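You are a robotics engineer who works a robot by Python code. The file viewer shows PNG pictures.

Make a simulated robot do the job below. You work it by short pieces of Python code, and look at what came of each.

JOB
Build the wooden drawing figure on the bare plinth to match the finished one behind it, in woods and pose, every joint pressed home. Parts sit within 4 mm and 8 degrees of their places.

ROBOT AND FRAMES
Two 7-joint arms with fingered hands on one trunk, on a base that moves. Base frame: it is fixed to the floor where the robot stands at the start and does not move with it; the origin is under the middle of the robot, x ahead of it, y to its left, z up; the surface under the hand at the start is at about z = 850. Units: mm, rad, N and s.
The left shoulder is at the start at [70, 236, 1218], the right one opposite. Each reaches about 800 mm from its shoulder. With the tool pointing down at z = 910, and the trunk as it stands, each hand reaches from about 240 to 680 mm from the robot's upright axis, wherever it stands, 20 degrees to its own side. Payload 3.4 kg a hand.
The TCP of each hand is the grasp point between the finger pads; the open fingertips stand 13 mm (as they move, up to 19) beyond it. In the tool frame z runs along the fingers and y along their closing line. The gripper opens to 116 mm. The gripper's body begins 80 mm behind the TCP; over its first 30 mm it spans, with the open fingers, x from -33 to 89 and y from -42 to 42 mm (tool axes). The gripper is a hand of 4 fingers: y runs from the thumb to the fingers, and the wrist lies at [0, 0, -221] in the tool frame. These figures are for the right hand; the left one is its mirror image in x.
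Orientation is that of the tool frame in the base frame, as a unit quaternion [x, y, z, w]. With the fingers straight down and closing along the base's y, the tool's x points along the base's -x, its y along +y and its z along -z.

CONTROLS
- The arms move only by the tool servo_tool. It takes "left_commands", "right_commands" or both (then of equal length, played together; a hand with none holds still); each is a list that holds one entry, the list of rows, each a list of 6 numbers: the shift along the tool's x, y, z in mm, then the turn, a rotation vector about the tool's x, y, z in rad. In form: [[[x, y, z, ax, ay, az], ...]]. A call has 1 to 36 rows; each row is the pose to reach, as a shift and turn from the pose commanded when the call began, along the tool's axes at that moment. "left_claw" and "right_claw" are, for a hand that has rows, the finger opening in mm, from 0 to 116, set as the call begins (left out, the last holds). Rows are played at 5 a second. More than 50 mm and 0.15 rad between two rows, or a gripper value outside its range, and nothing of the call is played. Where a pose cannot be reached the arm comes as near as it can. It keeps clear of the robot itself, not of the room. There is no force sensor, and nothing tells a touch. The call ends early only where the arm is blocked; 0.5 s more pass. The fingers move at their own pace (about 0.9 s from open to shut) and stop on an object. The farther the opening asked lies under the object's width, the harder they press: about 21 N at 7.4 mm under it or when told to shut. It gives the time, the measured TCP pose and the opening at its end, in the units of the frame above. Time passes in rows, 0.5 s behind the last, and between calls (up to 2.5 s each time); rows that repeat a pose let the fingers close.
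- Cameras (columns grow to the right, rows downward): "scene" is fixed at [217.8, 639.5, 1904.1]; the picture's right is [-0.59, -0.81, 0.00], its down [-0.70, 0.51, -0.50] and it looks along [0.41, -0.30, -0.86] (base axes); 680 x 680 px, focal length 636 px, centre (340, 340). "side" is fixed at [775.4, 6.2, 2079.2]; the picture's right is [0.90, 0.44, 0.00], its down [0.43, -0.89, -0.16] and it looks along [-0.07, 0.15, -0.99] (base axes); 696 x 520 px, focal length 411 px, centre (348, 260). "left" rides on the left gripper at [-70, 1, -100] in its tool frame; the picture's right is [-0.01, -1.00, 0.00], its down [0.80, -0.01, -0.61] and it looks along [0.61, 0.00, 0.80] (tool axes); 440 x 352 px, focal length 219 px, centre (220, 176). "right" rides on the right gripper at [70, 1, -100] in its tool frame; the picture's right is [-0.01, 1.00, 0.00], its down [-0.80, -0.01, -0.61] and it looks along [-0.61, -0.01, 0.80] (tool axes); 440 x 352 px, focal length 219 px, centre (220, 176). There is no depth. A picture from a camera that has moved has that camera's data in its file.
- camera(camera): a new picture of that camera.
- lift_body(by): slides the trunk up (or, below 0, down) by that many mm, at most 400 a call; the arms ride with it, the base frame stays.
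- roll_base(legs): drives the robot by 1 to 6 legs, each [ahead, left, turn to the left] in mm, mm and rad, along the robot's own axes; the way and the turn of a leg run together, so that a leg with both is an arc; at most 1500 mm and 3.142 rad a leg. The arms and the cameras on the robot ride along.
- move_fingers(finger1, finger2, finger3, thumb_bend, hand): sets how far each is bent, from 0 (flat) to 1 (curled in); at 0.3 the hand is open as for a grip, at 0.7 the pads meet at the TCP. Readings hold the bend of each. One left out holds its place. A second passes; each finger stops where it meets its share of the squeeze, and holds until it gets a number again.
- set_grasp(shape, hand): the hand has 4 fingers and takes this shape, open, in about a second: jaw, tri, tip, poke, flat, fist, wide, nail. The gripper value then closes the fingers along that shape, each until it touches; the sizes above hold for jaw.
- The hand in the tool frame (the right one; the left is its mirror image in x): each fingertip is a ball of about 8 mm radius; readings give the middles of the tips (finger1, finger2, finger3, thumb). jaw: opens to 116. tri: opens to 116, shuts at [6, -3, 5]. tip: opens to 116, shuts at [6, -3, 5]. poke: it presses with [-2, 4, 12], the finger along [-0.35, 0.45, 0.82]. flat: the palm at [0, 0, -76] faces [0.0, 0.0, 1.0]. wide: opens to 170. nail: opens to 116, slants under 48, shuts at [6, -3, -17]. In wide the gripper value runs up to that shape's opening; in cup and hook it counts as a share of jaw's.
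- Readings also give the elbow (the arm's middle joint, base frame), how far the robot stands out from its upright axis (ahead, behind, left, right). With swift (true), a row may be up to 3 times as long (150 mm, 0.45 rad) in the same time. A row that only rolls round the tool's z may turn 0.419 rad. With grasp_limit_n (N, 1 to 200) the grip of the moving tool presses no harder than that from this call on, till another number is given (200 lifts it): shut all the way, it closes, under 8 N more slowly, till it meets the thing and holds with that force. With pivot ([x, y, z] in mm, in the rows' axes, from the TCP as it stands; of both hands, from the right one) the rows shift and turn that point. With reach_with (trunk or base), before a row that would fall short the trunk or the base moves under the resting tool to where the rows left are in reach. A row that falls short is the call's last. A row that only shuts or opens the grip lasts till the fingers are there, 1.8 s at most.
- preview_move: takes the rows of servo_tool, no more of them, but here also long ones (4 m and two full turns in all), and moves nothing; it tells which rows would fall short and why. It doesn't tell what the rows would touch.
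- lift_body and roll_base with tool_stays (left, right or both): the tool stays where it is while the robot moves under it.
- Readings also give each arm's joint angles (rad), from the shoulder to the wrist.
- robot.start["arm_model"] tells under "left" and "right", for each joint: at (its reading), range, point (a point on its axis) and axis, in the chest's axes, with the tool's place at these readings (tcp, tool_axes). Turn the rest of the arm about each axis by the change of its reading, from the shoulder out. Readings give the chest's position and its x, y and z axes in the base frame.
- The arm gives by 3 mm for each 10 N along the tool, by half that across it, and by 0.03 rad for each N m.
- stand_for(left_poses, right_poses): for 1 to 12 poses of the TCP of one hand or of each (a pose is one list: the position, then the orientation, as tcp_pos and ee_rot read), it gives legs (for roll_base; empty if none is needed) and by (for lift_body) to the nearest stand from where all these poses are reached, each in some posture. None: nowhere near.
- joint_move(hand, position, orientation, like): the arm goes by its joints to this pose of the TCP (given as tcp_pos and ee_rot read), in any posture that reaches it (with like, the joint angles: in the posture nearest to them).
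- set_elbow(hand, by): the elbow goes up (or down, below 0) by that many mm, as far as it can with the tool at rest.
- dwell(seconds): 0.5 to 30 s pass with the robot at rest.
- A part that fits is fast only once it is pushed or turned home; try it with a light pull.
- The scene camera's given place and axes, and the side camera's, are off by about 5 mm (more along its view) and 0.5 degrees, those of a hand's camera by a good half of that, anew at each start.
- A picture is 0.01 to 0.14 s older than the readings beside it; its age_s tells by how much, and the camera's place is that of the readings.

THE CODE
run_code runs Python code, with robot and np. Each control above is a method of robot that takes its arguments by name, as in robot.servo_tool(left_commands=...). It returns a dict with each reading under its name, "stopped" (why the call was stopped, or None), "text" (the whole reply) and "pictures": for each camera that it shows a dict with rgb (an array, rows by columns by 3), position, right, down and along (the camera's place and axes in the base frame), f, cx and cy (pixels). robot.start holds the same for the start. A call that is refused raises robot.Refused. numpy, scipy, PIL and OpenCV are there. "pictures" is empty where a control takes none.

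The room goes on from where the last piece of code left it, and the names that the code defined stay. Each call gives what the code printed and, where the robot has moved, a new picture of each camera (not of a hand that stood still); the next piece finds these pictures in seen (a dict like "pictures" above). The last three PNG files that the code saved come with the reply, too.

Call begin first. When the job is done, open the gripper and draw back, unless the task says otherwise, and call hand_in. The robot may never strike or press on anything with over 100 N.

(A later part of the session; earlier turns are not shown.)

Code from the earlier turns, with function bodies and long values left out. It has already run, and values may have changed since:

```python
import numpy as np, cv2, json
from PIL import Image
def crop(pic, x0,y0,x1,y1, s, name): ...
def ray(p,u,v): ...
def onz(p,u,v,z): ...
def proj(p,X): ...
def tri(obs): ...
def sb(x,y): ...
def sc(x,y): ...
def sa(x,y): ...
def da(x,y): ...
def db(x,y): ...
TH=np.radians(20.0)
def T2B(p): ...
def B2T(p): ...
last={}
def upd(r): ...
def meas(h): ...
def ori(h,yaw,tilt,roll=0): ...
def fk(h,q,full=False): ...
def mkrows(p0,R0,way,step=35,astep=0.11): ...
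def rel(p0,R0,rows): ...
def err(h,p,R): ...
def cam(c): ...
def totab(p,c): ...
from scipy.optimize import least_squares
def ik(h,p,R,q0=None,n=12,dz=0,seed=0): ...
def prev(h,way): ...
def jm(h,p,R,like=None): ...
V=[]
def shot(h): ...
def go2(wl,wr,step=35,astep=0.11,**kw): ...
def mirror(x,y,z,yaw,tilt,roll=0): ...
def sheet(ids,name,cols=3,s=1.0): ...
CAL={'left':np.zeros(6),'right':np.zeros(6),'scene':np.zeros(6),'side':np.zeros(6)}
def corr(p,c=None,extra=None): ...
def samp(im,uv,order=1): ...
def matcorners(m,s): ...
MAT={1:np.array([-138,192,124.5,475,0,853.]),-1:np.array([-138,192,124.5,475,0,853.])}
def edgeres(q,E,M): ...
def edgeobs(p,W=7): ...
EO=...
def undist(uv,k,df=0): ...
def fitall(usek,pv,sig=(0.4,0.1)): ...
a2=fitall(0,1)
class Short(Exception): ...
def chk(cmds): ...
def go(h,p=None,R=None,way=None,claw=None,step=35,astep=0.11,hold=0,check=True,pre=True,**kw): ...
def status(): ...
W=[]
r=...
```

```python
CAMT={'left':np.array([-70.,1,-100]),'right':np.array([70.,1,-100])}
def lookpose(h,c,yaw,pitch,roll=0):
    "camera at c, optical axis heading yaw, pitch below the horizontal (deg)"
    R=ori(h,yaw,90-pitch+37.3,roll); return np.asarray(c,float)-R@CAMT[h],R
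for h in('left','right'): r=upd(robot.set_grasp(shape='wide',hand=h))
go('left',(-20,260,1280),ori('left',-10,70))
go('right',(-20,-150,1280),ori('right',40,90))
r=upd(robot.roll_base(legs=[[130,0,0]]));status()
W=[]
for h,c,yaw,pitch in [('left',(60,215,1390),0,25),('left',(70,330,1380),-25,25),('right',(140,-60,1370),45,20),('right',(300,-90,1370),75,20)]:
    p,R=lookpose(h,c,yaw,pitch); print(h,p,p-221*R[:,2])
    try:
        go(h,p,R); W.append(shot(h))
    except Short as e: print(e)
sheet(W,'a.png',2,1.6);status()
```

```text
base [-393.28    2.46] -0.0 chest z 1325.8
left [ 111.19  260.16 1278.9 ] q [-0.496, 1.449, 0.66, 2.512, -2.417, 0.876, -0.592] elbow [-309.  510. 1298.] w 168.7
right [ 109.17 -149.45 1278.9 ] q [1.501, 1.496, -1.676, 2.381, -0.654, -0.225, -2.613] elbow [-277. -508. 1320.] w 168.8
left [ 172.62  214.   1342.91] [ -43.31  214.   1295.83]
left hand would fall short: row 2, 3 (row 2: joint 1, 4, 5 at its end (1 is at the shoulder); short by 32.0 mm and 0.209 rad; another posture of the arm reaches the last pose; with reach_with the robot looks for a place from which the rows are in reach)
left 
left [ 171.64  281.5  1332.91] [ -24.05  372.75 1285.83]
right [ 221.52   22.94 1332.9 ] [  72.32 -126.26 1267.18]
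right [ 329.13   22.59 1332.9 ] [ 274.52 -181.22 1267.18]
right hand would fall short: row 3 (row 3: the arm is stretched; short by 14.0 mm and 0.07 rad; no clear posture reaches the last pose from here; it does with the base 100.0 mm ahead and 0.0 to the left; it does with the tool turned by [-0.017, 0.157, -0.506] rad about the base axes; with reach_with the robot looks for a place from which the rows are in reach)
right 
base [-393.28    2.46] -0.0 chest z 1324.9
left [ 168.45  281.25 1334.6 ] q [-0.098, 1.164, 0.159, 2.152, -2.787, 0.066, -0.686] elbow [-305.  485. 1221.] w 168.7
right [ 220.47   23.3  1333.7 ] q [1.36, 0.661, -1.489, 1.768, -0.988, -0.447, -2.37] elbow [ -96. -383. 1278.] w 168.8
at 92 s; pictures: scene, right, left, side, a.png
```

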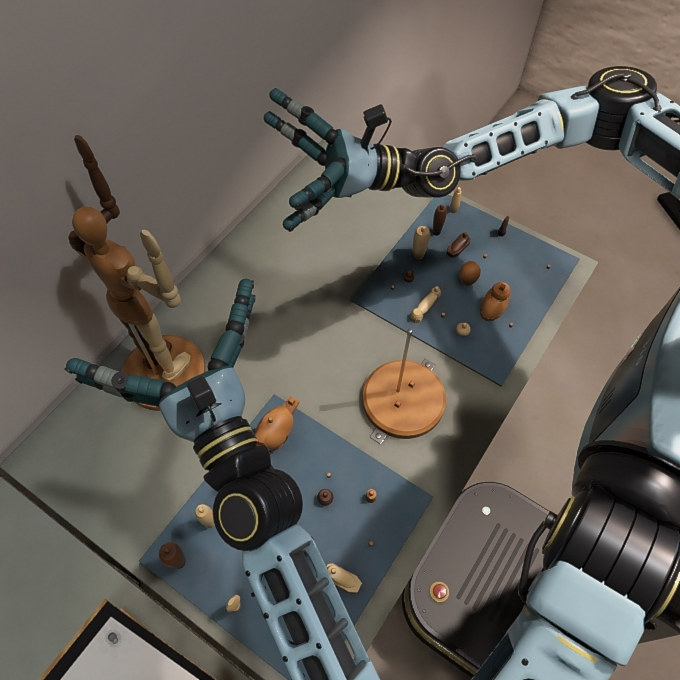

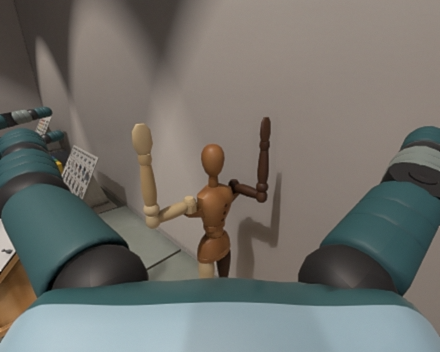

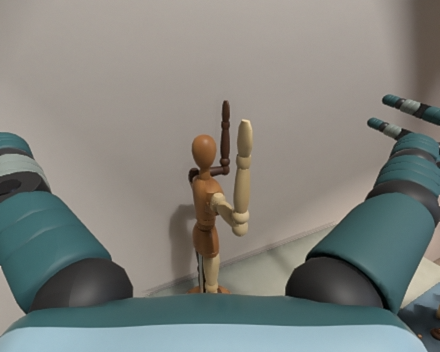

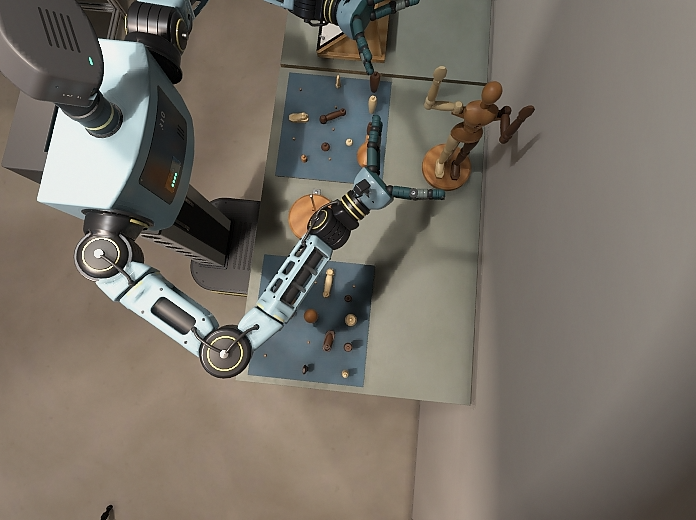

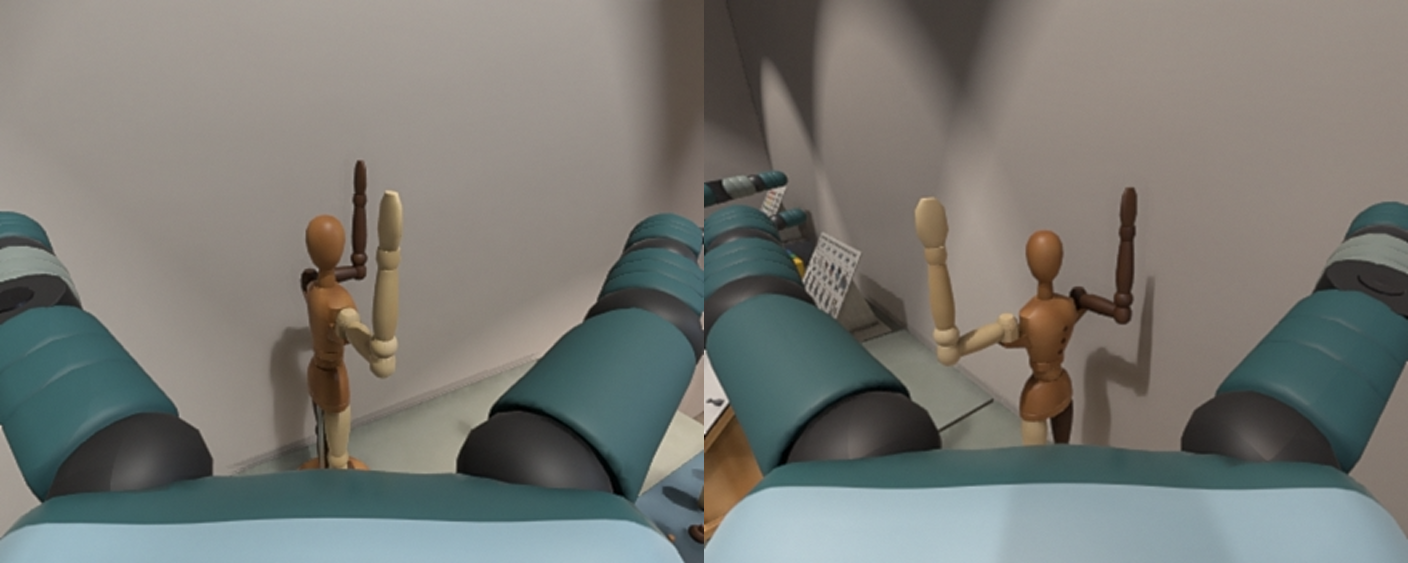

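```python
go('left',(120,300,1340)); go('right',(170,-20,1340))
r=upd(robot.lift_body(by=80)); r=upd(robot.roll_base(legs=[[50,0,0]]));status()
W=[]
for h,c,yaw,pitch in [('left',(190,250,1510),-25,55),('right',(340,40,1510),40,50),('right',(290,-20,1420),55,25)]:
    p,R=lookpose(h,c,yaw,pitch); print(h,p,p-221*R[:,2])
    try:
        go(h,p,R); W.append(shot(h))
        if h=='left': go(h,p+[-60,50,0])
    except Short as e: print(e)
def zoom(p,X,half,s):
    "crop around the projection of X"
    u,v=proj(corr(p),X); im=cv2.getRectSubPix(p['rgb'],(2*half,2*half),(float(u-.5),float(v-.5)))
    return cv2.resize(im,None,fx=s,fy=s,interpolation=cv2.INTER_CUBIC)
Image.fromarray(np.hstack([zoom(p,(350,180,1270),110,2.5) for p in W])).save('a.png');status()
```

```text
base [-344.26   -0.59] -0.1 chest z 1405.9
left [ 168.95  299.58 1420.8 ] q [-0.632, 1.15, 0.672, 2.29, -2.78, 0.0, -0.621] elbow [-309.  489. 1315.] w 168.7
right [ 218.12  -20.86 1421.7 ] q [1.358, 0.897, -1.501, 2.042, -0.932, -0.483, -2.421] elbow [ -85. -435. 1366.] w 168.8
left [ 256.63  217.83 1412.91] [  65.82  306.8  1480.1 ]
right [ 402.3    93.58 1419.73] [ 237.14  -45.   1468.31]
right [ 353.78   72.82 1372.91] [ 229.92 -104.05 1325.83]
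base [-344.17   -0.62] -0.1 chest z 1406.2
left [ 196.38  268.21 1413.  ] q [-0.058, 1.475, 0.367, 2.225, -1.805, 0.649, -1.22] elbow [-243.  505. 1385.] w 168.7
right [ 353.76   73.75 1373.9 ] q [1.002, 0.148, -0.777, 1.096, -0.885, 0.356, -3.019] elbow [ -32. -257. 1279.] w 168.8
at 107 s; pictures: scene, right, left, side, a.png
```

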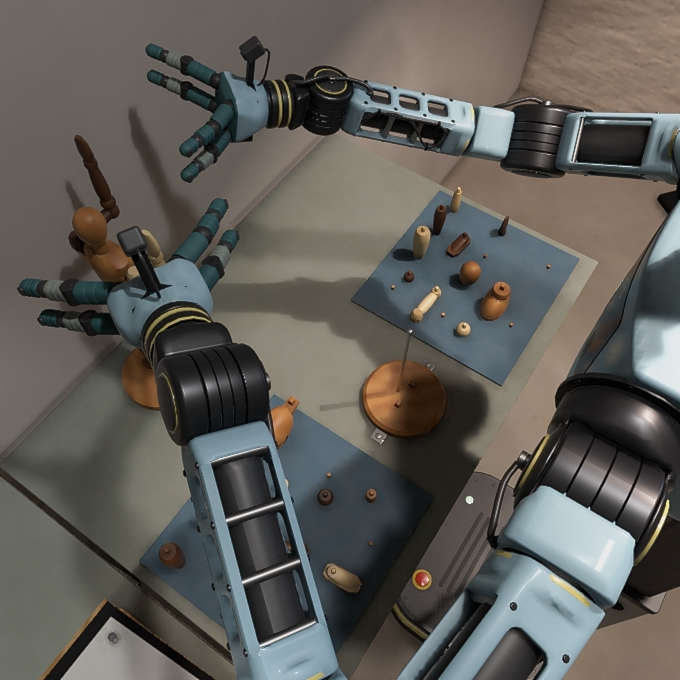

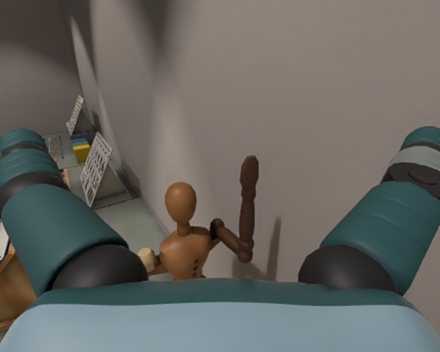

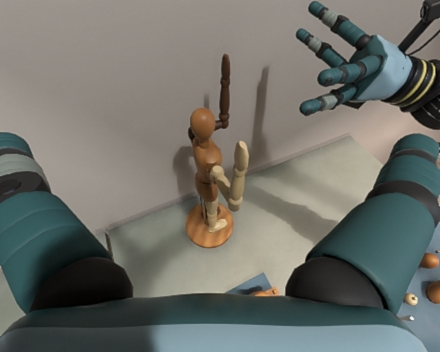

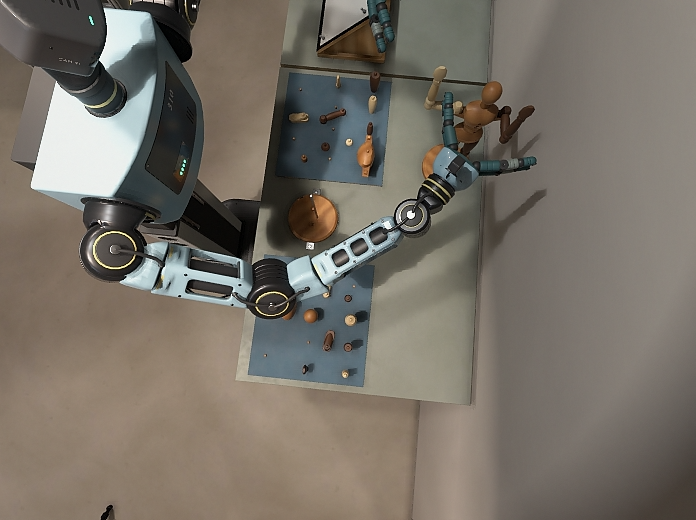

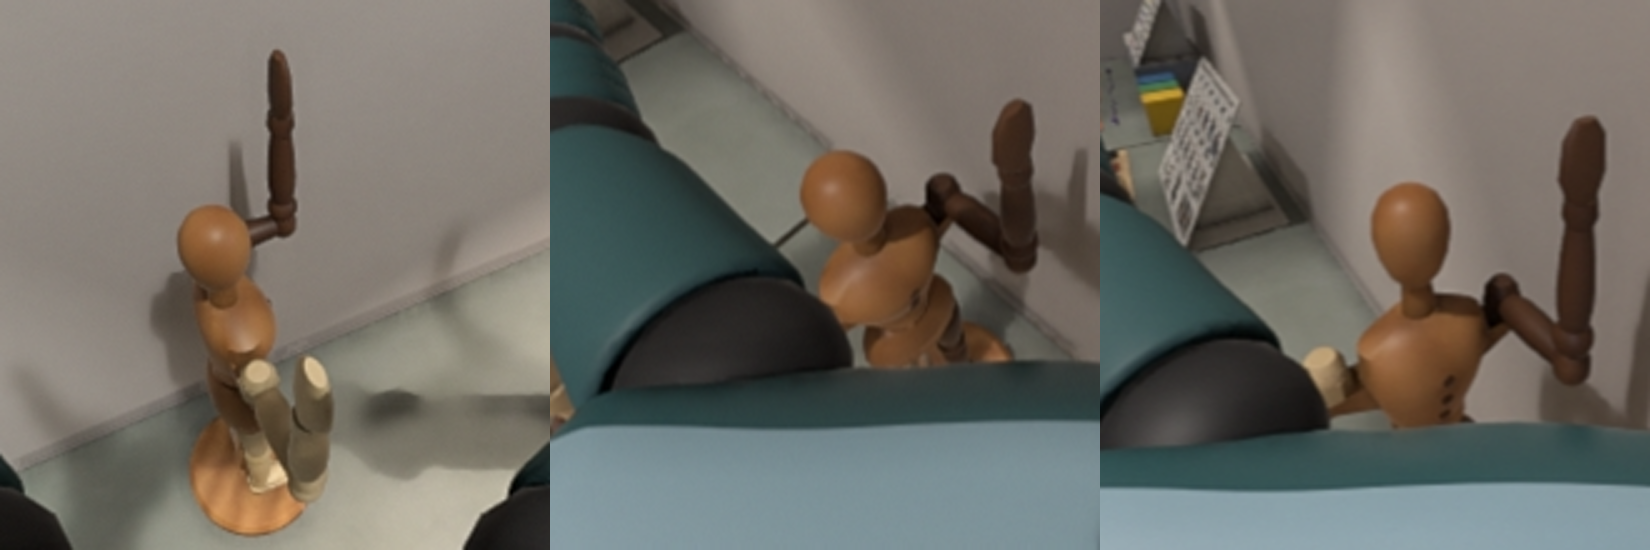

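```python
go('left',(130,330,1400))
go('right',(300,-20,1340),ori('right',50,95))
r=upd(robot.lift_body(by=-110));status()
W=[]
for h,c,yaw,pitch in [('right',(270,-30,1320),55,20),('right',(270,-30,1200),55,25),('right',(280,0,1080),55,35),('right',(290,10,1030),55,40)]:
    p,R=lookpose(h,c,yaw,pitch); print(h,p,p-221*R[:,2])
    try:
        go(h,p,R); W.append(shot(h)); print(B2T(last['right_elbow']))
    except Short as e: print(e)
Image.fromarray(np.hstack([cv2.resize(p['rgb'][:290,140:320],None,fx=2.5,fy=2.5,interpolation=cv2.INTER_CUBIC) for p in W])).save('a.png');status();print(len(V))
```

```text
base [-344.17   -0.62] -0.1 chest z 1296.9
left [ 128.17  328.47 1290.4 ] q [-0.239, 0.955, 0.812, 2.33, -1.663, 1.066, -1.628] elbow [-284.  472. 1156.] w 168.7
right [ 301.    -20.91 1230.9 ] q [0.977, 0.667, -1.037, 1.623, -1.079, 0.093, -2.503] elbow [ -74. -388. 1179.] w 168.8
right [ 335.88   65.83 1282.9 ] [ 214.86 -107.01 1217.18]
[ -49.4  -249.45 1138.6 ]
right [ 333.78   62.82 1152.91] [ 209.92 -114.05 1105.83]
right hand would fall short: row 2, 3 (row 2: joint 7 at its end (1 is at the shoulder); short by 22.0 mm and 0.017 rad; another posture of the arm reaches the last pose; with reach_with the robot looks for a place from which the rows are in reach)
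right 
right [ 338.1    84.72 1014.07] [ 211.45  -96.16 1005.2 ]
right hand would fall short: row 2, 3, 4, 5 (row 2: joint 7 at its end (1 is at the shoulder); short by 26.0 mm and 0.017 rad; another posture of the arm reaches the last pose; with reach_with the robot looks for a place from which the rows are in reach)
right 
right [344.58  89.7  955.37] [217.96 -91.13 965.78]
right hand would fall short: row 2, 3, 4, 5, 6 (row 2: joint 7 at its end (1 is at the shoulder); short by 25.0 mm and 0.017 rad; the last pose is in reach with the trunk moved by -200.0 mm; with reach_with the robot looks for a place from which the rows are in reach)
right 
base [-344.17   -0.62] -0.1 chest z 1297.2
left [ 129.55  329.03 1289.9 ] q [-0.239, 0.955, 0.81, 2.332, -1.667, 1.065, -1.627] elbow [-284.  472. 1156.] w 168.7
right [ 334.53   65.96 1282.7 ] q [0.867, 0.089, -0.585, 1.213, -1.086, 0.405, -2.972] elbow [ -49. -249. 1139.] w 168.8
26
at 115 s; pictures: scene, right, left, side, a.png
```

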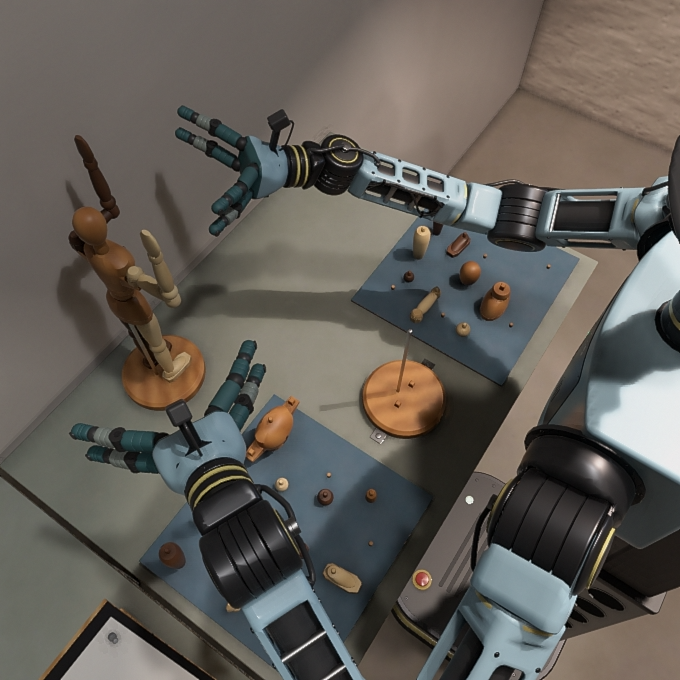

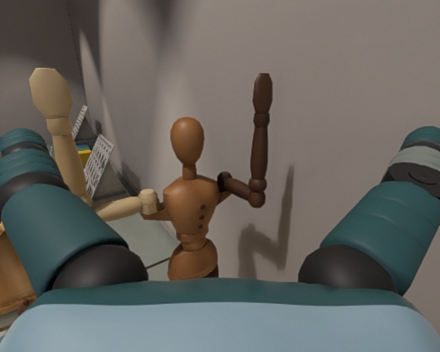

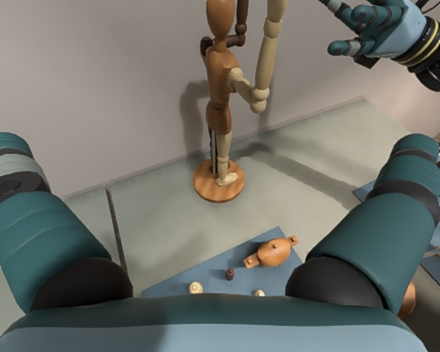

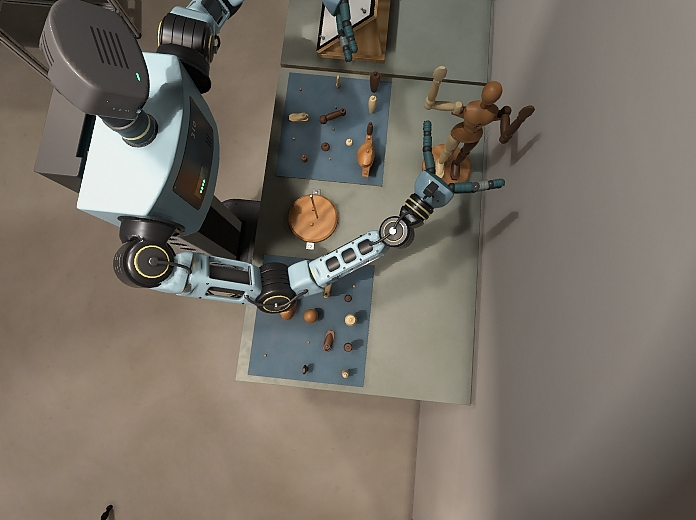

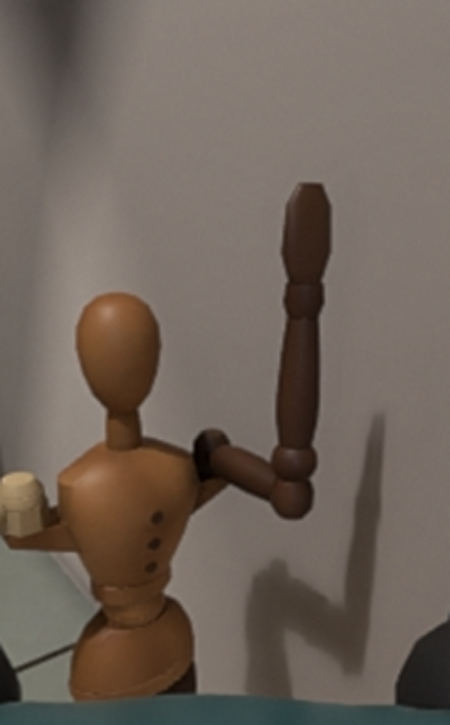

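```python
go('right',(290,-20,1230),ori('right',50,85))
r=upd(robot.set_elbow(hand='right',by=100));status()
W=[]
for h,c,yaw,pitch in [('right',(250,-40,1230),58,28),('right',(260,-20,1120),58,35),('right',(270,0,1060),58,42)]:
    p,R=lookpose(h,c,yaw,pitch); print(h,p,p-221*R[:,2])
    try:
        go(h,p,R); W.append(shot(h)); print(B2T(last['right_elbow']),last['right_joint angles'])
    except Short as e: print(e)
Image.fromarray(np.hstack([cv2.resize(p['rgb'][:290,140:320],None,fx=2.5,fy=2.5,interpolation=cv2.INTER_CUBIC) for p in W])).save('a.png');status();print(len(V))
```

```text
base [-344.17   -0.62] -0.1 chest z 1297.3
left [ 129.87  329.03 1289.9 ] q [-0.237, 0.955, 0.808, 2.328, -1.665, 1.066, -1.63] elbow [-287.  471. 1153.] w 168.7
right [ 290.54  -19.55 1229.2 ] q [2.1, 0.553, -2.426, 1.703, -1.239, -0.475, -1.48] elbow [ -52. -366. 1399.] w 168.8
right [ 307.44   53.81 1177.08] [ 191.87 -131.14 1141.37]
[  -6.85 -312.08 1296.8 ] [1.639, 0.353, -2.19, 1.292, -1.564, -0.723, -1.356]
right [ 313.59   67.65 1054.07] [ 196.57 -119.62 1045.2 ]
[  -6.55 -263.02 1221.6 ] [1.351, 0.171, -2.176, 0.906, -1.775, -0.738, -1.216]
right [318.93  80.19 982.04] [ 202.21 -106.6  1000.15]
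[ -27.53 -214.52 1177.1 ] [1.185, 0.0, -2.204, 0.55, -1.957, -0.709, -1.009]
base [-344.17   -0.62] -0.1 chest z 1294.3
left [ 129.62  329.22 1289.8 ] q [-0.236, 0.956, 0.81, 2.33, -1.665, 1.068, -1.625] elbow [-285.  472. 1154.] w 168.7
right [317.33  81.27 981.7 ] q [1.185, 0.0, -2.204, 0.55, -1.957, -0.709, -1.009] elbow [ -28. -215. 1177.] w 168.8
29
at 122 s; pictures: scene, right, side, a.png
```

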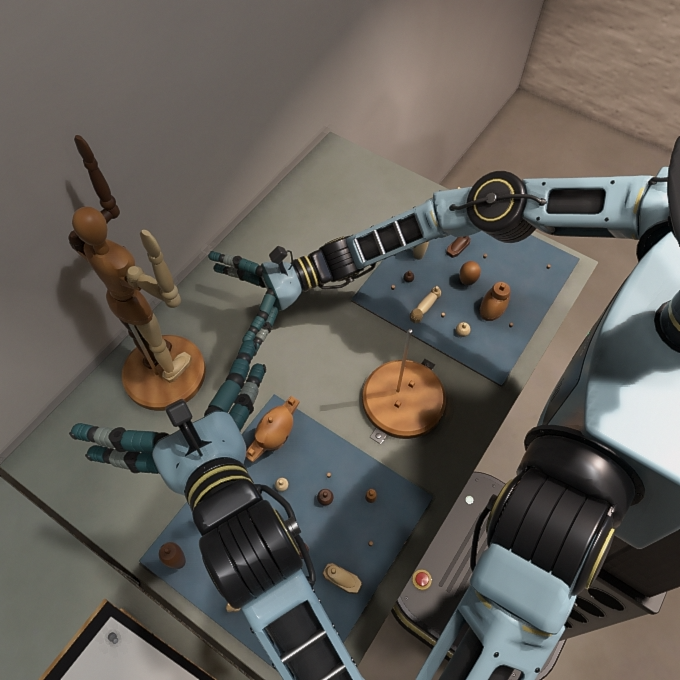

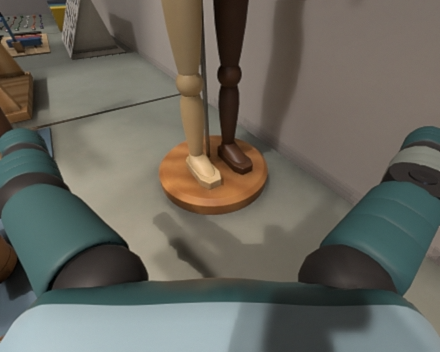

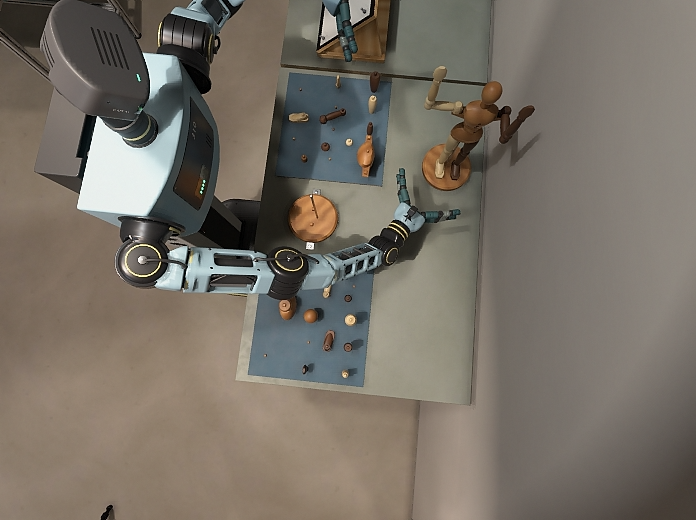

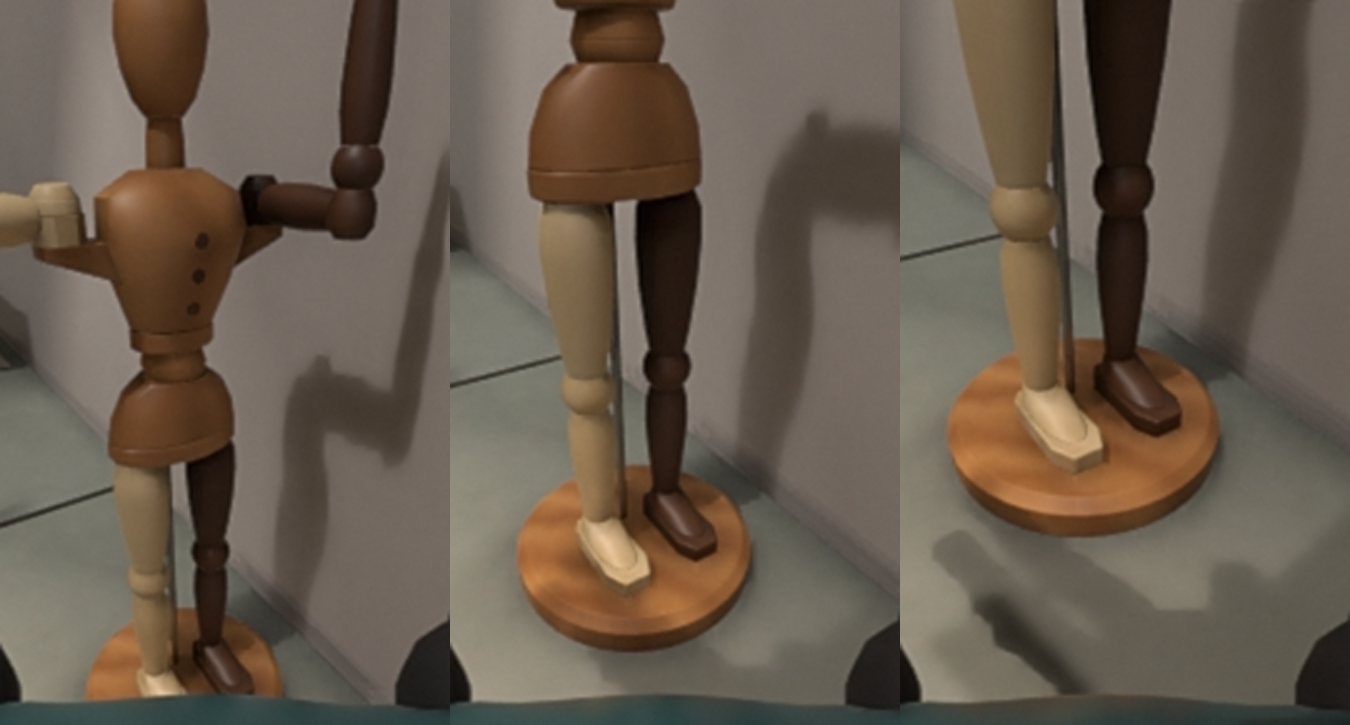

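```python
go('right',way=[((300,50,1150),ori('right',55,85)),((230,-150,1250),ori('right',35,65))])
go('left',(200,300,1290),ori('left',-25,60))
r=upd(robot.roll_base(legs=[[-170,0,0]]));status()
r=upd(robot.set_elbow(hand='left',by=80))
go('left',(0,250,1150),ori('left',-45,60));go('right',(0,-250,1150),ori('right',45,60))
W=[]
for h,s in(('left',1),('right',-1)):
    for c,yaw,pitch in [((-110,130,1080),-50,45),((-130,90,1010),-35,45),((-70,130,1010),-65,50)]:
        p,R=lookpose(h,(c[0],s*c[1],c[2]),s*yaw,pitch); print(h,p,p-221*R[:,2])
status()
```

```text
base [-511.4    -2.22] -0.3 chest z 1295.2
left [  30.44  299.98 1287.8 ] q [-0.08, 1.625, 0.4, 2.066, -1.487, 0.778, -1.442] elbow [-410.  507. 1320.] w 168.7
right [  63.52 -150.61 1251.2 ] q [1.192, 1.129, -0.976, 2.077, -1.958, 0.784, -1.182] elbow [-309. -476. 1258.] w 168.8
left [-53.1   60.63 997.23] [-193.87  228.4  1026.84]
left [-57.08  37.72 927.23] [-236.48  163.34  956.84]
left [-36.18  55.11 919.73] [-127.3   250.51  968.31]
right [-53.1  -60.63 997.23] [-193.87 -228.4  1026.84]
right [-57.08 -37.72 927.23] [-236.48 -163.34  956.84]
right [-36.18 -55.11 919.73] [-127.3  -250.51  968.31]
base [-511.4    -2.22] -0.3 chest z 1294.8
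left [  -2.13  249.69 1149.1 ] q [0.288, 1.602, -0.412, 2.091, -1.068, 0.476, -2.197] elbow [-415.  509. 1298.] w 168.7
right [  -0.72 -249.93 1149.4 ] q [0.906, 1.574, -1.023, 2.096, -1.131, 0.483, -2.149] elbow [-420. -510. 1291.] w 168.8
at 134 s; pictures: scene, right, left, side
```

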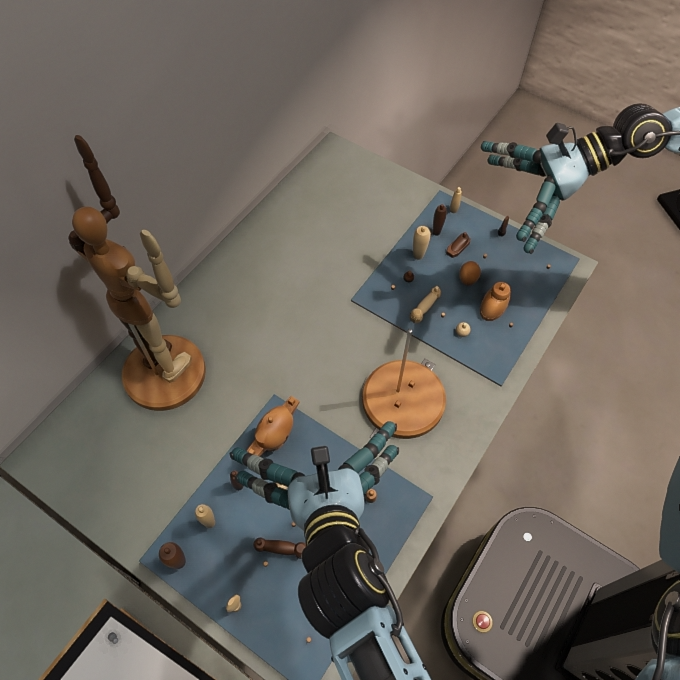

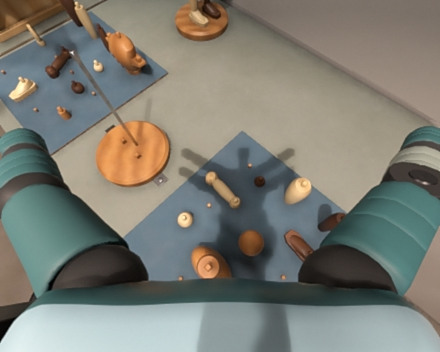

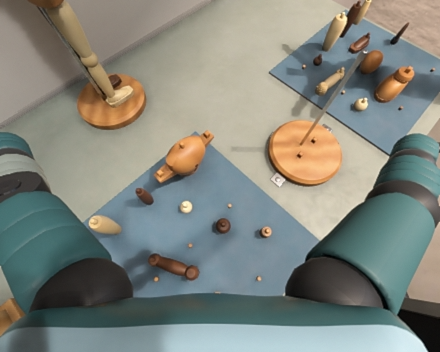

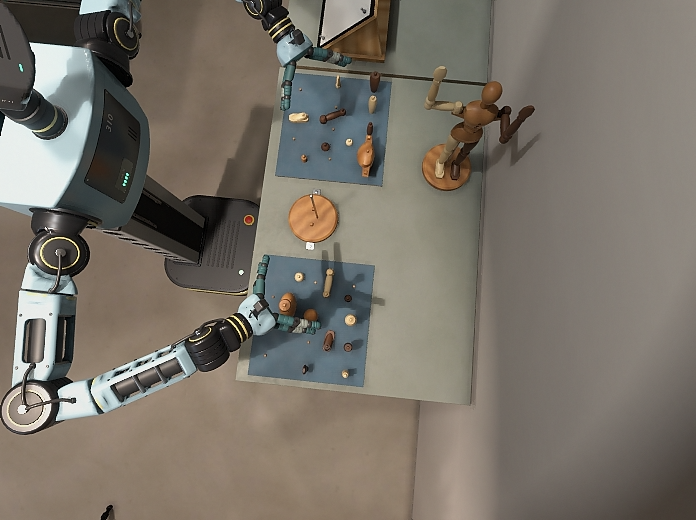

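```python
def refine(p,sig=(0.5,0.1)):
    "per-picture pose correction from the mat edges"
    p.pop('extra',None)
    E=edgeobs(p,5)
    if len(E)<8: p['extra']=np.zeros(6); return 0
    s=np.array([sig[0]]*3+[sig[1]]*3)
    a=least_squares(lambda x:np.r_[edgeres(corr(p,None,x),E,MAT)/.2,x/s],np.zeros(6),loss='soft_l1',f_scale=1.5)
    p['extra']=a.x; return len(E)
def C(p): return corr(p,None,p.get('extra'))
for p in V[:20]: refine(p)
def woodmask(p):
    im=p['rgb'].astype(float); return (im[...,0]-im[...,2])/(im[...,0]+im[...,2]+8)
def handmask(name):
    st=np.stack([p['rgb'].astype(float) for p in V[:20] if p['name']==name])
    m=np.zeros((352,440),np.uint8)
    if name=='left':
        for poly in ([(10,352),(18,170),(62,112),(110,112),(128,175),(140,290),(285,290),(300,172),(318,112),(365,112),(400,180),(400,352)],):
            cv2.fillPoly(m,[np.array(poly)],1)
    else:
        cv2.fillPoly(m,[np.array([(25,352),(35,170),(75,108),(118,108),(135,172),(152,275),(295,275),(310,168),(325,108),(370,108),(420,160),(412,352)])],1)
    m[290:]=1
    return m
HM={h:handmask(h) for h in('left','right')}
def carve(h,s):
    xs=np.arange(-130,185,2.);ys=s*np.arange(125,478,2.);zs=np.arange(858,985,2.)
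    G=np.stack(np.meshgrid(xs,ys,zs,indexing='ij'),-1); out=np.zeros(G.shape[:3]);n=np.zeros(G.shape[:3])
    for p in V[:20]:
        if p['name']!=h: continue
        uv=proj(C(p),G); u=np.round(uv[...,0]-.5).astype(int);v=np.round(uv[...,1]-.5).astype(int)
        ok=(u>=0)&(u<440)&(v>=0)&(v<352); u=u.clip(0,439);v=v.clip(0,351); ok&=HM[h][v,u]==0
        out+=ok&(woodmask(p)[v,u]<0.02); n+=ok
    return xs,ys,zs,(out==0)&(n>=3)
from scipy import ndimage as ndi
for h,s in(('left',1),('right',-1)):
    xs,ys,zs,occ=carve(h,s); lab,n=ndi.label(occ)
    for i in range(1,n+1):
        I=np.argwhere(lab==i)
        if len(I)<12: continue
        P=np.stack([xs[I[:,0]],ys[I[:,1]],zs[I[:,2]]],1)
        print(h,len(I),'c',P.mean(0).round(1),'min',P.min(0),'max',P.max(0))
```

```text
left 15363 c [-125.4  284.9  962.6] min [-130.  153.  922.] max [-114.  433.  984.]
left 7463 c [-91.1 316.9 880.5] min [-126.  301.  858.] max [-64. 331. 944.]
left 174 c [-97.  317.3 935.1] min [-108.  313.  914.] max [-82. 321. 956.]
left 88 c [-101.8  246.5  865.3] min [-106.  243.  858.] max [-98. 249. 878.]
left 98 c [-101.9  416.5  865.3] min [-106.  411.  858.] max [-98. 421. 878.]
left 330560 c [123.3 288.3 936.5] min [-80. 125. 858.] max [184. 477. 984.]
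left 1273 c [-60.  182.8 876.5] min [-70. 171. 858.] max [-52. 193. 910.]
left 128 c [-55.2 151.2 977.3] min [-62. 143. 962.] max [-44. 159. 984.]
left 53 c [-58.1 191.7 932.4] min [-60. 187. 924.] max [-56. 195. 944.]
left 5681 c [ 10.9 332.9 873.6] min [-28. 307. 858.] max [ 50. 359. 906.]
left 1840 c [  0.6 227.9 873.8] min [-12. 215. 858.] max [ 12. 239. 910.]
left 1941 c [ 17.5 442.2 884.6] min [ 10. 427. 858.] max [ 26. 459. 926.]
left 67 c [ 18.4 191.8 864.7] min [ 16. 187. 858.] max [ 22. 195. 876.]
left 47 c [ 18.1 291.6 863.7] min [ 16. 289. 858.] max [ 20. 293. 872.]
left 63 c [ 17.9 367.  864.1] min [ 16. 365. 858.] max [ 20. 371. 874.]
left 1197 c [ 72.3 251.6 871.2] min [ 62. 241. 858.] max [ 84. 261. 900.]
left 6299 c [134.4 368.4 902.4] min [112. 355. 858.] max [160. 383. 962.]
left 1996 c [134.  291.9 889.2] min [122. 283. 858.] max [148. 299. 934.]
right 16005 c [-125.4 -293.   960.2] min [-130. -449.  916.] max [-112. -155.  984.]
right 105 c [ -99.9 -250.6  865.8] min [-104. -253.  858.] max [ -96. -247.  880.]
right 108 c [ -99.8 -420.4  865.9] min [-104. -425.  858.] max [ -96. -415.  880.]
right 254889 c [ 119.7 -292.2  942.6] min [ -98. -477.  858.] max [ 184. -125.  984.]
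right 22357 c [ -52.3 -273.4  890.1] min [ -76. -313.  858.] max [ -28. -233.  968.]
right 2963 c [ -29.2 -185.9  878.1] min [ -44. -201.  858.] max [ -16. -169.  924.]
right 55 c [ -36.  -200.5  957.8] min [ -38. -205.  948.] max [ -34. -195.  970.]
right 8815 c [  19.9 -295.3  889.4] min [   0. -315.  858.] max [  40. -275.  944.]
right 1248 c [  19.8 -446.   884.6] min [  14. -461.  858.] max [  28. -433.  920.]
right 93 c [  19.2 -195.5  865.6] min [  16. -199.  858.] max [  22. -191.  880.]
right 78 c [  20.  -370.6  864.7] min [  18. -375.  858.] max [  24. -367.  876.]
right 7811 c [  57.2 -192.9  875.1] min [  46. -239.  858.] max [  74. -145.  910.]
right 6119 c [  75.8 -359.4  875.3] min [  64. -391.  858.] max [  96. -329.  914.]
right 6404 c [ 128.6 -439.7  913.9] min [  94. -465.  858.] max [ 156. -409.  984.]
right 1117 c [ 119.3 -232.9  871.8] min [ 106. -241.  858.] max [ 134. -223.  900.]
right 11140 c [ 137.4 -295.   905.3] min [ 112. -311.  858.] max [ 172. -279.  974.]
right 5586 c [ 136.4 -370.9  904.1] min [ 114. -385.  858.] max [ 160. -359.  964.]
right 79 c [ 135.1 -194.5  863.8] min [ 130. -199.  858.] max [ 140. -191.  874.]
at 134 s; pictures: none, as the robot has not moved
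```

```python
ZM=856.8
OB={ # capsules: a, b, r
'rod':((7,-2,875),(7,-2,1087),3.5),
'foot_l':((-112,317,865),(-75,317,875),16),'neck':((-60,182.5,860),(-60,182.5,888),10),
'uarm_d':((-16,319,872),(40,348,872),17),'knee_d':((.5,228,865),(.5,228,882),14),'hand_l':((17.5,442,860),(17.5,442,910),13),
'elbow_l':((72,251.5,865),(72,251.5,878),12),'thigh_d':((134,442,865),(134,442,945),18),'shin_l':((134,367,860),(134,367,940),13),
'fore_d':((134,292,860),(134,292,928),10),'chest':((134,172,905),(134,212,925),32),'chest2':((134,135,920),(134,250,920),14),
'pelvis':((-52,-288,880),(-52,-258,880),25),'pelvis2':((-52,-273,900),(-52,-273,935),19),'knee_l':((-29,-186,865),(-29,-186,882),14),'head':((20,-295,880),(20,-295,900),21),
'hand_d':((20,-446,860),(20,-446,910),13),'uarm_l':((59,-160,872),(56,-226,872),17),'foot_d':((77,-340,865),(78,-378,875),16),
'elbow_d':((119,-233,865),(119,-233,878),12),'thigh_l':((136,-295.5,865),(136,-295.5,945),18),'shin_d':((136,-371,860),(136,-371,940),13),'fore_l':((136,-446,860),(136,-446,928),10),
'ref':((382,204,860),(382,204,1290),75),'refarm':((261,204,1200),(261,204,1345),15),'easel':((-120,650,900),(130,650,1000),110)}
def tipyz(b): return np.interp(b,[0,.15,.3,.5,.62,.7],[93,80,66,38,20,8]),np.interp(b,[0,.15,.3,.7],[-12,-2.5,5,5])
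def w2b(w): return np.interp(w/2+8,[8,20,38,66,80,93],[.7,.62,.5,.3,.15,0])
def spheres(h,bu,bl):
    "tool-frame spheres; bu bend of the camera-side pair, bl of the other pair"
    s=1 if h=='right' else -1; S=[]
    for x,b in((19,bu),(-19,bl)):
        ty,tz=tipyz(b); B=np.array([28,-80.]);T=np.array([ty,tz]);d=np.linalg.norm(T-B);u=(T-B)/d
        K=(B+T)/2+np.array([u[1],-u[0]])*np.sqrt(max(50**2-d*d/4,0))
        for sy in(1,-1):
            for t in np.linspace(0,1,7): P=T+(K-T)*t;S.append((s*x,sy*P[0],P[1],8+3*t))
            for t in np.linspace(.2,1,5): P=K+(B-K)*t;S.append((s*x,sy*P[0],P[1],12))
    for x in(-18,0,18):
        for y in(-27,0,27):
            for z in(-91,-108): S.append((x,y,z,16))
    S+=[(s*70,0,-100,20),(s*75,0,-112,18),(s*50,0,-125,14),(0,0,-135,35),(0,0,-165,38),(-s*48,0,-145,22),(0,0,-195,45),(0,0,-221,58)]
    return np.array(S,float)
def clear(h,p,R,bu,bl,skip=(),elbow=None,top=3):
    S=spheres(h,bu,bl); P=S[:,:3]@R.T+p; r=S[:,3]
    if elbow is not None:
        w=P[-1]; t=np.linspace(.15,1,7)[:,None]; P=np.vstack([P,w+(elbow-w)*t]); r=np.r_[r,[50]*6,65]
    out={}
    m=P[:,0]>-178-r
    if m.any(): out['table']=np.min(P[m,2]-r[m])-ZM
    m=np.hypot(P[:,0],P[:,1]+2)<76+r*.7
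    if m.any(): out['plinth']=np.min(P[m,2]-r[m])-876
    for k,(a,b,rr) in OB.items():
        if k in skip: continue
        a=np.array(a,float);b=np.array(b,float);t=np.clip((P-a)@(b-a)/((b-a)@(b-a)),0,1)
        out[k]=np.min(np.linalg.norm(P-a-t[:,None]*(b-a),axis=1)-r)-rr
    return sorted([(round(float(v),1),k) for k,v in out.items()])[:top]
def bends(h):
    b=last[h+'_bend']; return (b[0]+b[3])/2,(b[1]+b[2])/2
def pathclear(h,way,bu=None,bl=None,skip=(),start=None):
    u,l=bends(h); bu=u if bu is None else bu; bl=l if bl is None else bl
    p0,R0=meas(h) if start is None else start; best={}
    for p,R in mkrows(p0,R0,way,8,.05):
        for v,k in clear(h,p,R,bu,bl,skip,top=6): best[k]=min(best.get(k,1e9),v)
    return sorted([(v,k) for k,v in best.items()])[:3]
def sgo(h,p=None,R=None,way=None,skip=(),margin=6,**kw):
    p0,R0=meas(h)
    if way is None: way=[(p0 if p is None else np.asarray(p,float),R0 if R is None else R)]
    way=[(np.asarray(a,float),b) for a,b in way]
    c=pathclear(h,way,skip=skip)
    if c[0][0]<margin: raise Short('clearance %s'%c)
    return go(h,way=way,**kw)
W=[]
for h,s in(('left',1),('right',-1)):
    for c,yaw,pitch in [((-90,120,1080),-50,55),((-110,90,1010),-40,48),((-60,130,1010),-65,50)]:
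        p,R=lookpose(h,(c[0],s*c[1],c[2]),s*yaw,pitch)
        try:
            sgo(h,p,R); W.append(shot(h))
        except Short as e: print(h,c,e)
    sgo(h,way=[(meas(h)[0]+[-30,s*50,60],meas(h)[1]),((-30,s*250,1100),ori(h,-s*45,60))])
Image.fromarray(np.vstack([np.hstack([zoom(p,(0,0,880),50,4) for p in W[i:i+3]]) for i in(0,3)])).save('a.png');status();print(len(V))
```

```text
left (-60, 130, 1010) clearance [(4.3, 'neck'), (22.7, 'table'), (47.0, 'foot_l')]
right (-60, 130, 1010) clearance [(-0.3, 'pelvis2'), (22.0, 'knee_l'), (24.0, 'table')]
Traceback (most recent call last):
  File "code22", line 66, in <module>
    Image.fromarray(np.vstack([np.hstack([zoom(p,(0,0,880),50,4) for p in W[i:i+3]]) for i in(0,3)])).save('a.png');status();print(len(V))
                    ~~~~~~~~~^^^^^^^^^^^^^^^^^^^^^^^^^^^^^^^^^^^^^^^^^^^^^^^^^^^^^^^^^^^^^^^^^^^^^^^
ValueError: all the input array dimensions except for the concatenation axis must match exactly, but along dimension 1, the array at index 0 has size 1200 and the array at index 1 has size 400
at 148 s; pictures: scene, right, left, side
```

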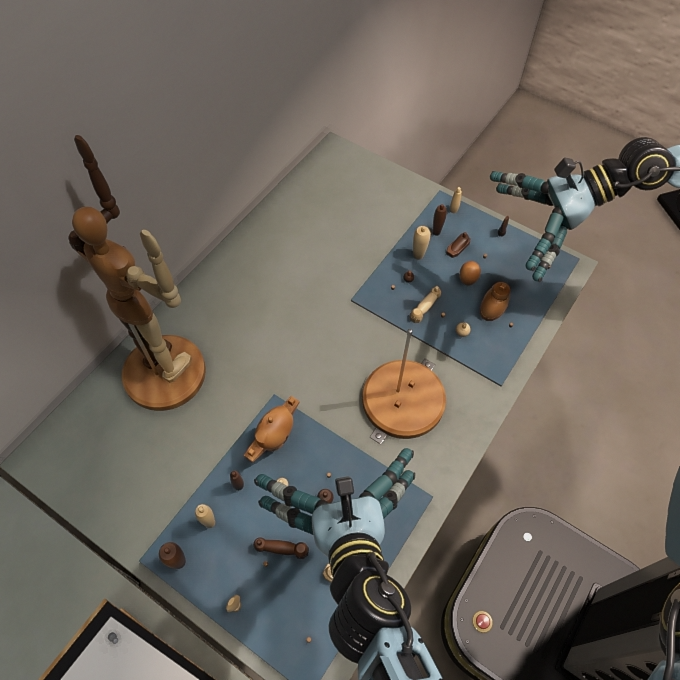

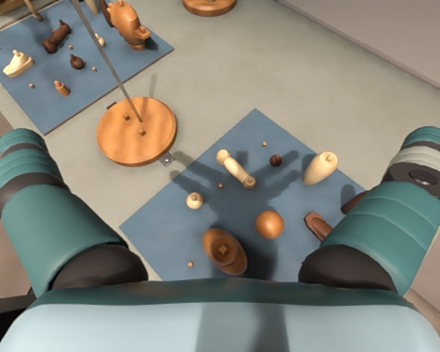

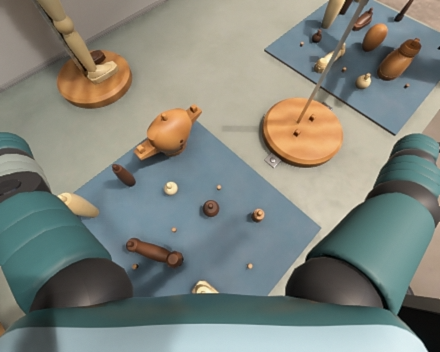

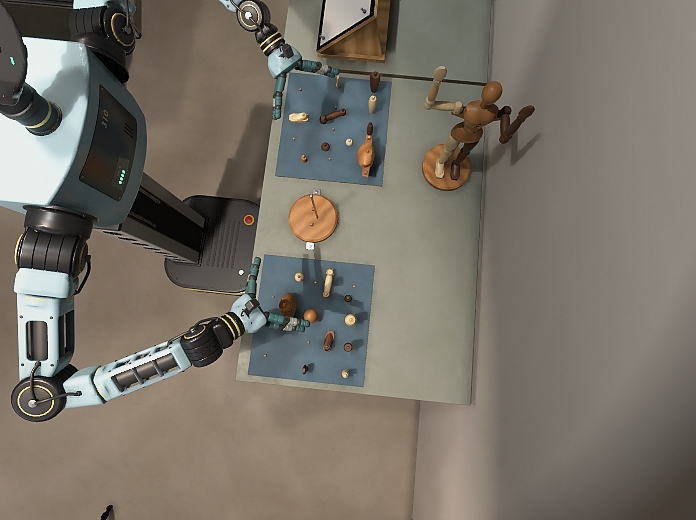

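```python
def zoom(p,X,half,s,marks=None,label=None):
    q=C(p); u,v=proj(q,X); u=round(u);v=round(v)
    im=cv2.copyMakeBorder(p['rgb'],400,400,400,400,cv2.BORDER_CONSTANT)[v-half+400:v+half+400,u-half+400:u+half+400]
    im=np.ascontiguousarray(cv2.resize(im,None,fx=s,fy=s,interpolation=cv2.INTER_CUBIC))
    if marks is not None:
        for M in marks:
            M=np.atleast_2d(np.asarray(M,float)); a=((proj(q,M)-[u-half,v-half])*s-.5)
            a=np.round(a*16).astype(np.int32)
            if len(a)==1: cv2.circle(im,tuple(int(x) for x in a[0]),24,(0,255,0),-1,cv2.LINE_AA,4)
            else: cv2.polylines(im,[a],False,(0,255,0),1,cv2.LINE_AA,4)
    cv2.putText(im,'%s o=%d,%d x%g'%(label or '',u-half,v-half,s),(3,12),0,.42,(255,255,255),1,cv2.LINE_AA)
    return im
def grid(ims,name,cols=3):
    ims=list(ims)
    cols=min(cols,len(ims))
    while len(ims)%cols: ims.append(ims[0]*0)
    Image.fromarray(np.vstack([np.hstack(ims[i:i+cols]) for i in range(0,len(ims),cols)])).save(name)
for p in W: print(refine(p),p['extra'])
grid([zoom(p,(0,0,880),45,6) for p in W],'a.png',2)
```

```text
49 [-0.06 -2.7   2.15  0.1  -0.08  0.08]
19 [ 0.11 -0.46 -2.2   0.13  0.35  0.04]
44 [ 0.46 -0.6   1.1   0.09  0.12 -0.01]
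10 [ 0.32  0.08  0.2  -0.05  0.6   0.05]
at 148 s; pictures: a.png
```

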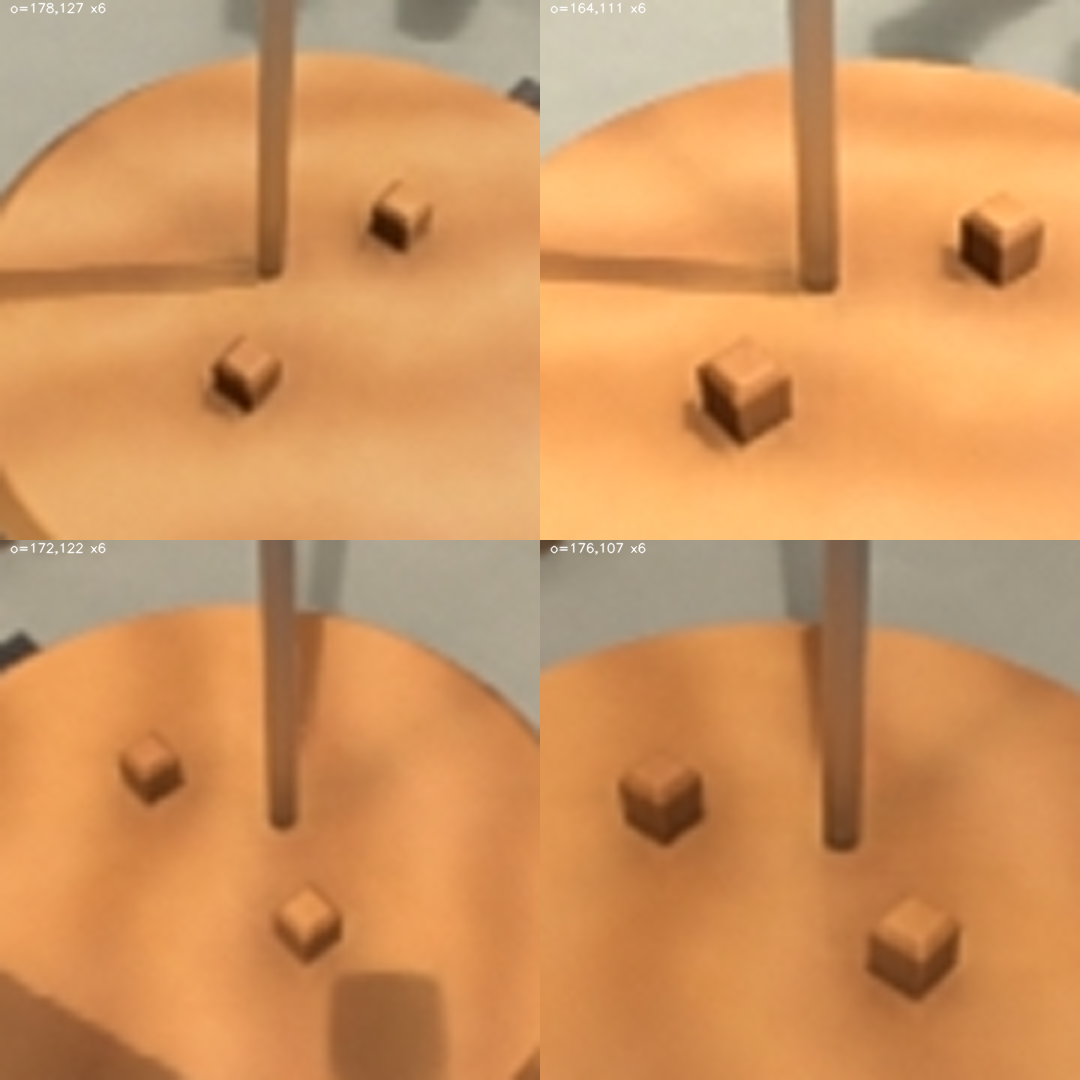

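```python
print(len(V))
def px(i,o,s,x,y): return (i,o[0]+(x+.5)/s,o[1]+(y+.5)/s)
O={29:(178,127),30:(164,111),31:(172,122),32:(176,107)}
PT={'pLt':[px(29,O[29],6,248,360),px(30,O[30],6,204,368),px(31,O[31],6,151,216),px(32,O[32],6,121,237)],
'pRt':[px(29,O[29],6,401,203),px(30,O[30],6,461,217),px(31,O[31],6,308,372),px(32,O[32],6,373,386)],
'rod':[px(29,O[29],6,270,270),px(30,O[30],6,279,281),px(31,O[31],6,284,280),px(32,O[32],6,302,302)]}
def bundle(ids,PT,sig=(0.5,0.09)):
    n=len(ids); EO=[edgeobs(V[i],6) for i in ids]; keys=list(PT)
    X0=np.concatenate([tri([(C(V[i]),u,v) for i,u,v in PT[k]])[0] for k in keys])
    def f(x):
        M={1:x[12:18],-1:x[18:24]}; R=[]; Q={}
        for j,i in enumerate(ids):
            p=V[i]; c=0 if p['name']=='left' else 6
            Q[i]=corr(p,x[c:c+6],x[24+6*j:30+6*j]); R.append(edgeres(Q[i],EO[j],M)/.25)
        for m,k in enumerate(keys):
            X=x[24+6*n+3*m:27+6*n+3*m]
            for i,u,v in PT[k]: R.append((proj(Q[i],X)-[u,v])/.25)
        R.append(x[:12]/np.tile([3,3,4,.3,.3,.3],2)); R.append([(x[17]-x[23])/.2])
        R.append(x[24:24+6*n]/np.tile([sig[0]]*3+[sig[1]]*3,n))
        return np.concatenate(R)
    a=least_squares(f,np.r_[CAL['left'],CAL['right'],MAT[1],MAT[-1],np.zeros(6*n),X0],loss='soft_l1',f_scale=2,max_nfev=25)
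    x=a.x; print(x[:24].reshape(4,6)); print('per view',x[24:24+6*n].reshape(-1,6).std(0))
    cov=np.linalg.inv(a.jac.T@a.jac); print('sd',np.sqrt(np.diag(cov))[:24].reshape(4,6))
    CAL['left'],CAL['right'],MAT[1],MAT[-1]=x[:6],x[6:12],x[12:18],x[18:24]
    for j,i in enumerate(ids): V[i]['extra']=x[24+6*j:30+6*j]
    return {k:x[24+6*n+3*m:27+6*n+3*m] for m,k in enumerate(keys)}
shot('left');shot('right')
ids=list(range(20))+[29,30,31,32,33,34]
XP=bundle(ids,PT);print(XP)
for i in ids[-6:]: print(V[i]['extra'])
```

```text
33
[[   4.98    1.24   -0.79   -0.08    0.16    0.14]
 [  -1.81    2.8    -0.97   -0.01   -0.1    -0.1 ]
 [-146.77  190.65  121.33  479.07    0.19  851.91]
 [-146.73  191.19  123.27  481.51    0.14  851.62]]
per view [0.42 0.43 0.78 0.09 0.06 0.06]
sd [[0.53 0.45 0.7  0.04 0.04 0.06]
 [0.54 0.47 0.69 0.04 0.04 0.06]
 [0.38 0.51 0.45 0.69 0.06 0.67]
 [0.36 0.5  0.43 0.71 0.06 0.62]]
{'pLt': array([-12.46,  21.69, 881.78]), 'pRt': array([-12.35, -24.95, 881.82]), 'rod': array([  1.42,  -1.61, 872.85])}
[ 0.23 -0.43  1.26  0.05  0.02  0.03]
[ 0.26  0.03 -0.02 -0.1   0.    0.03]
[ 0.44  0.62  0.5   0.02  0.04 -0.  ]
[-0.1  -0.48  0.54 -0.2   0.12 -0.02]
[-0.05 -0.3   0.94  0.15 -0.01 -0.13]
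[-0.38 -0.43  0.78  0.02  0.01  0.02]
at 148 s; pictures: none, as the robot has not moved
```

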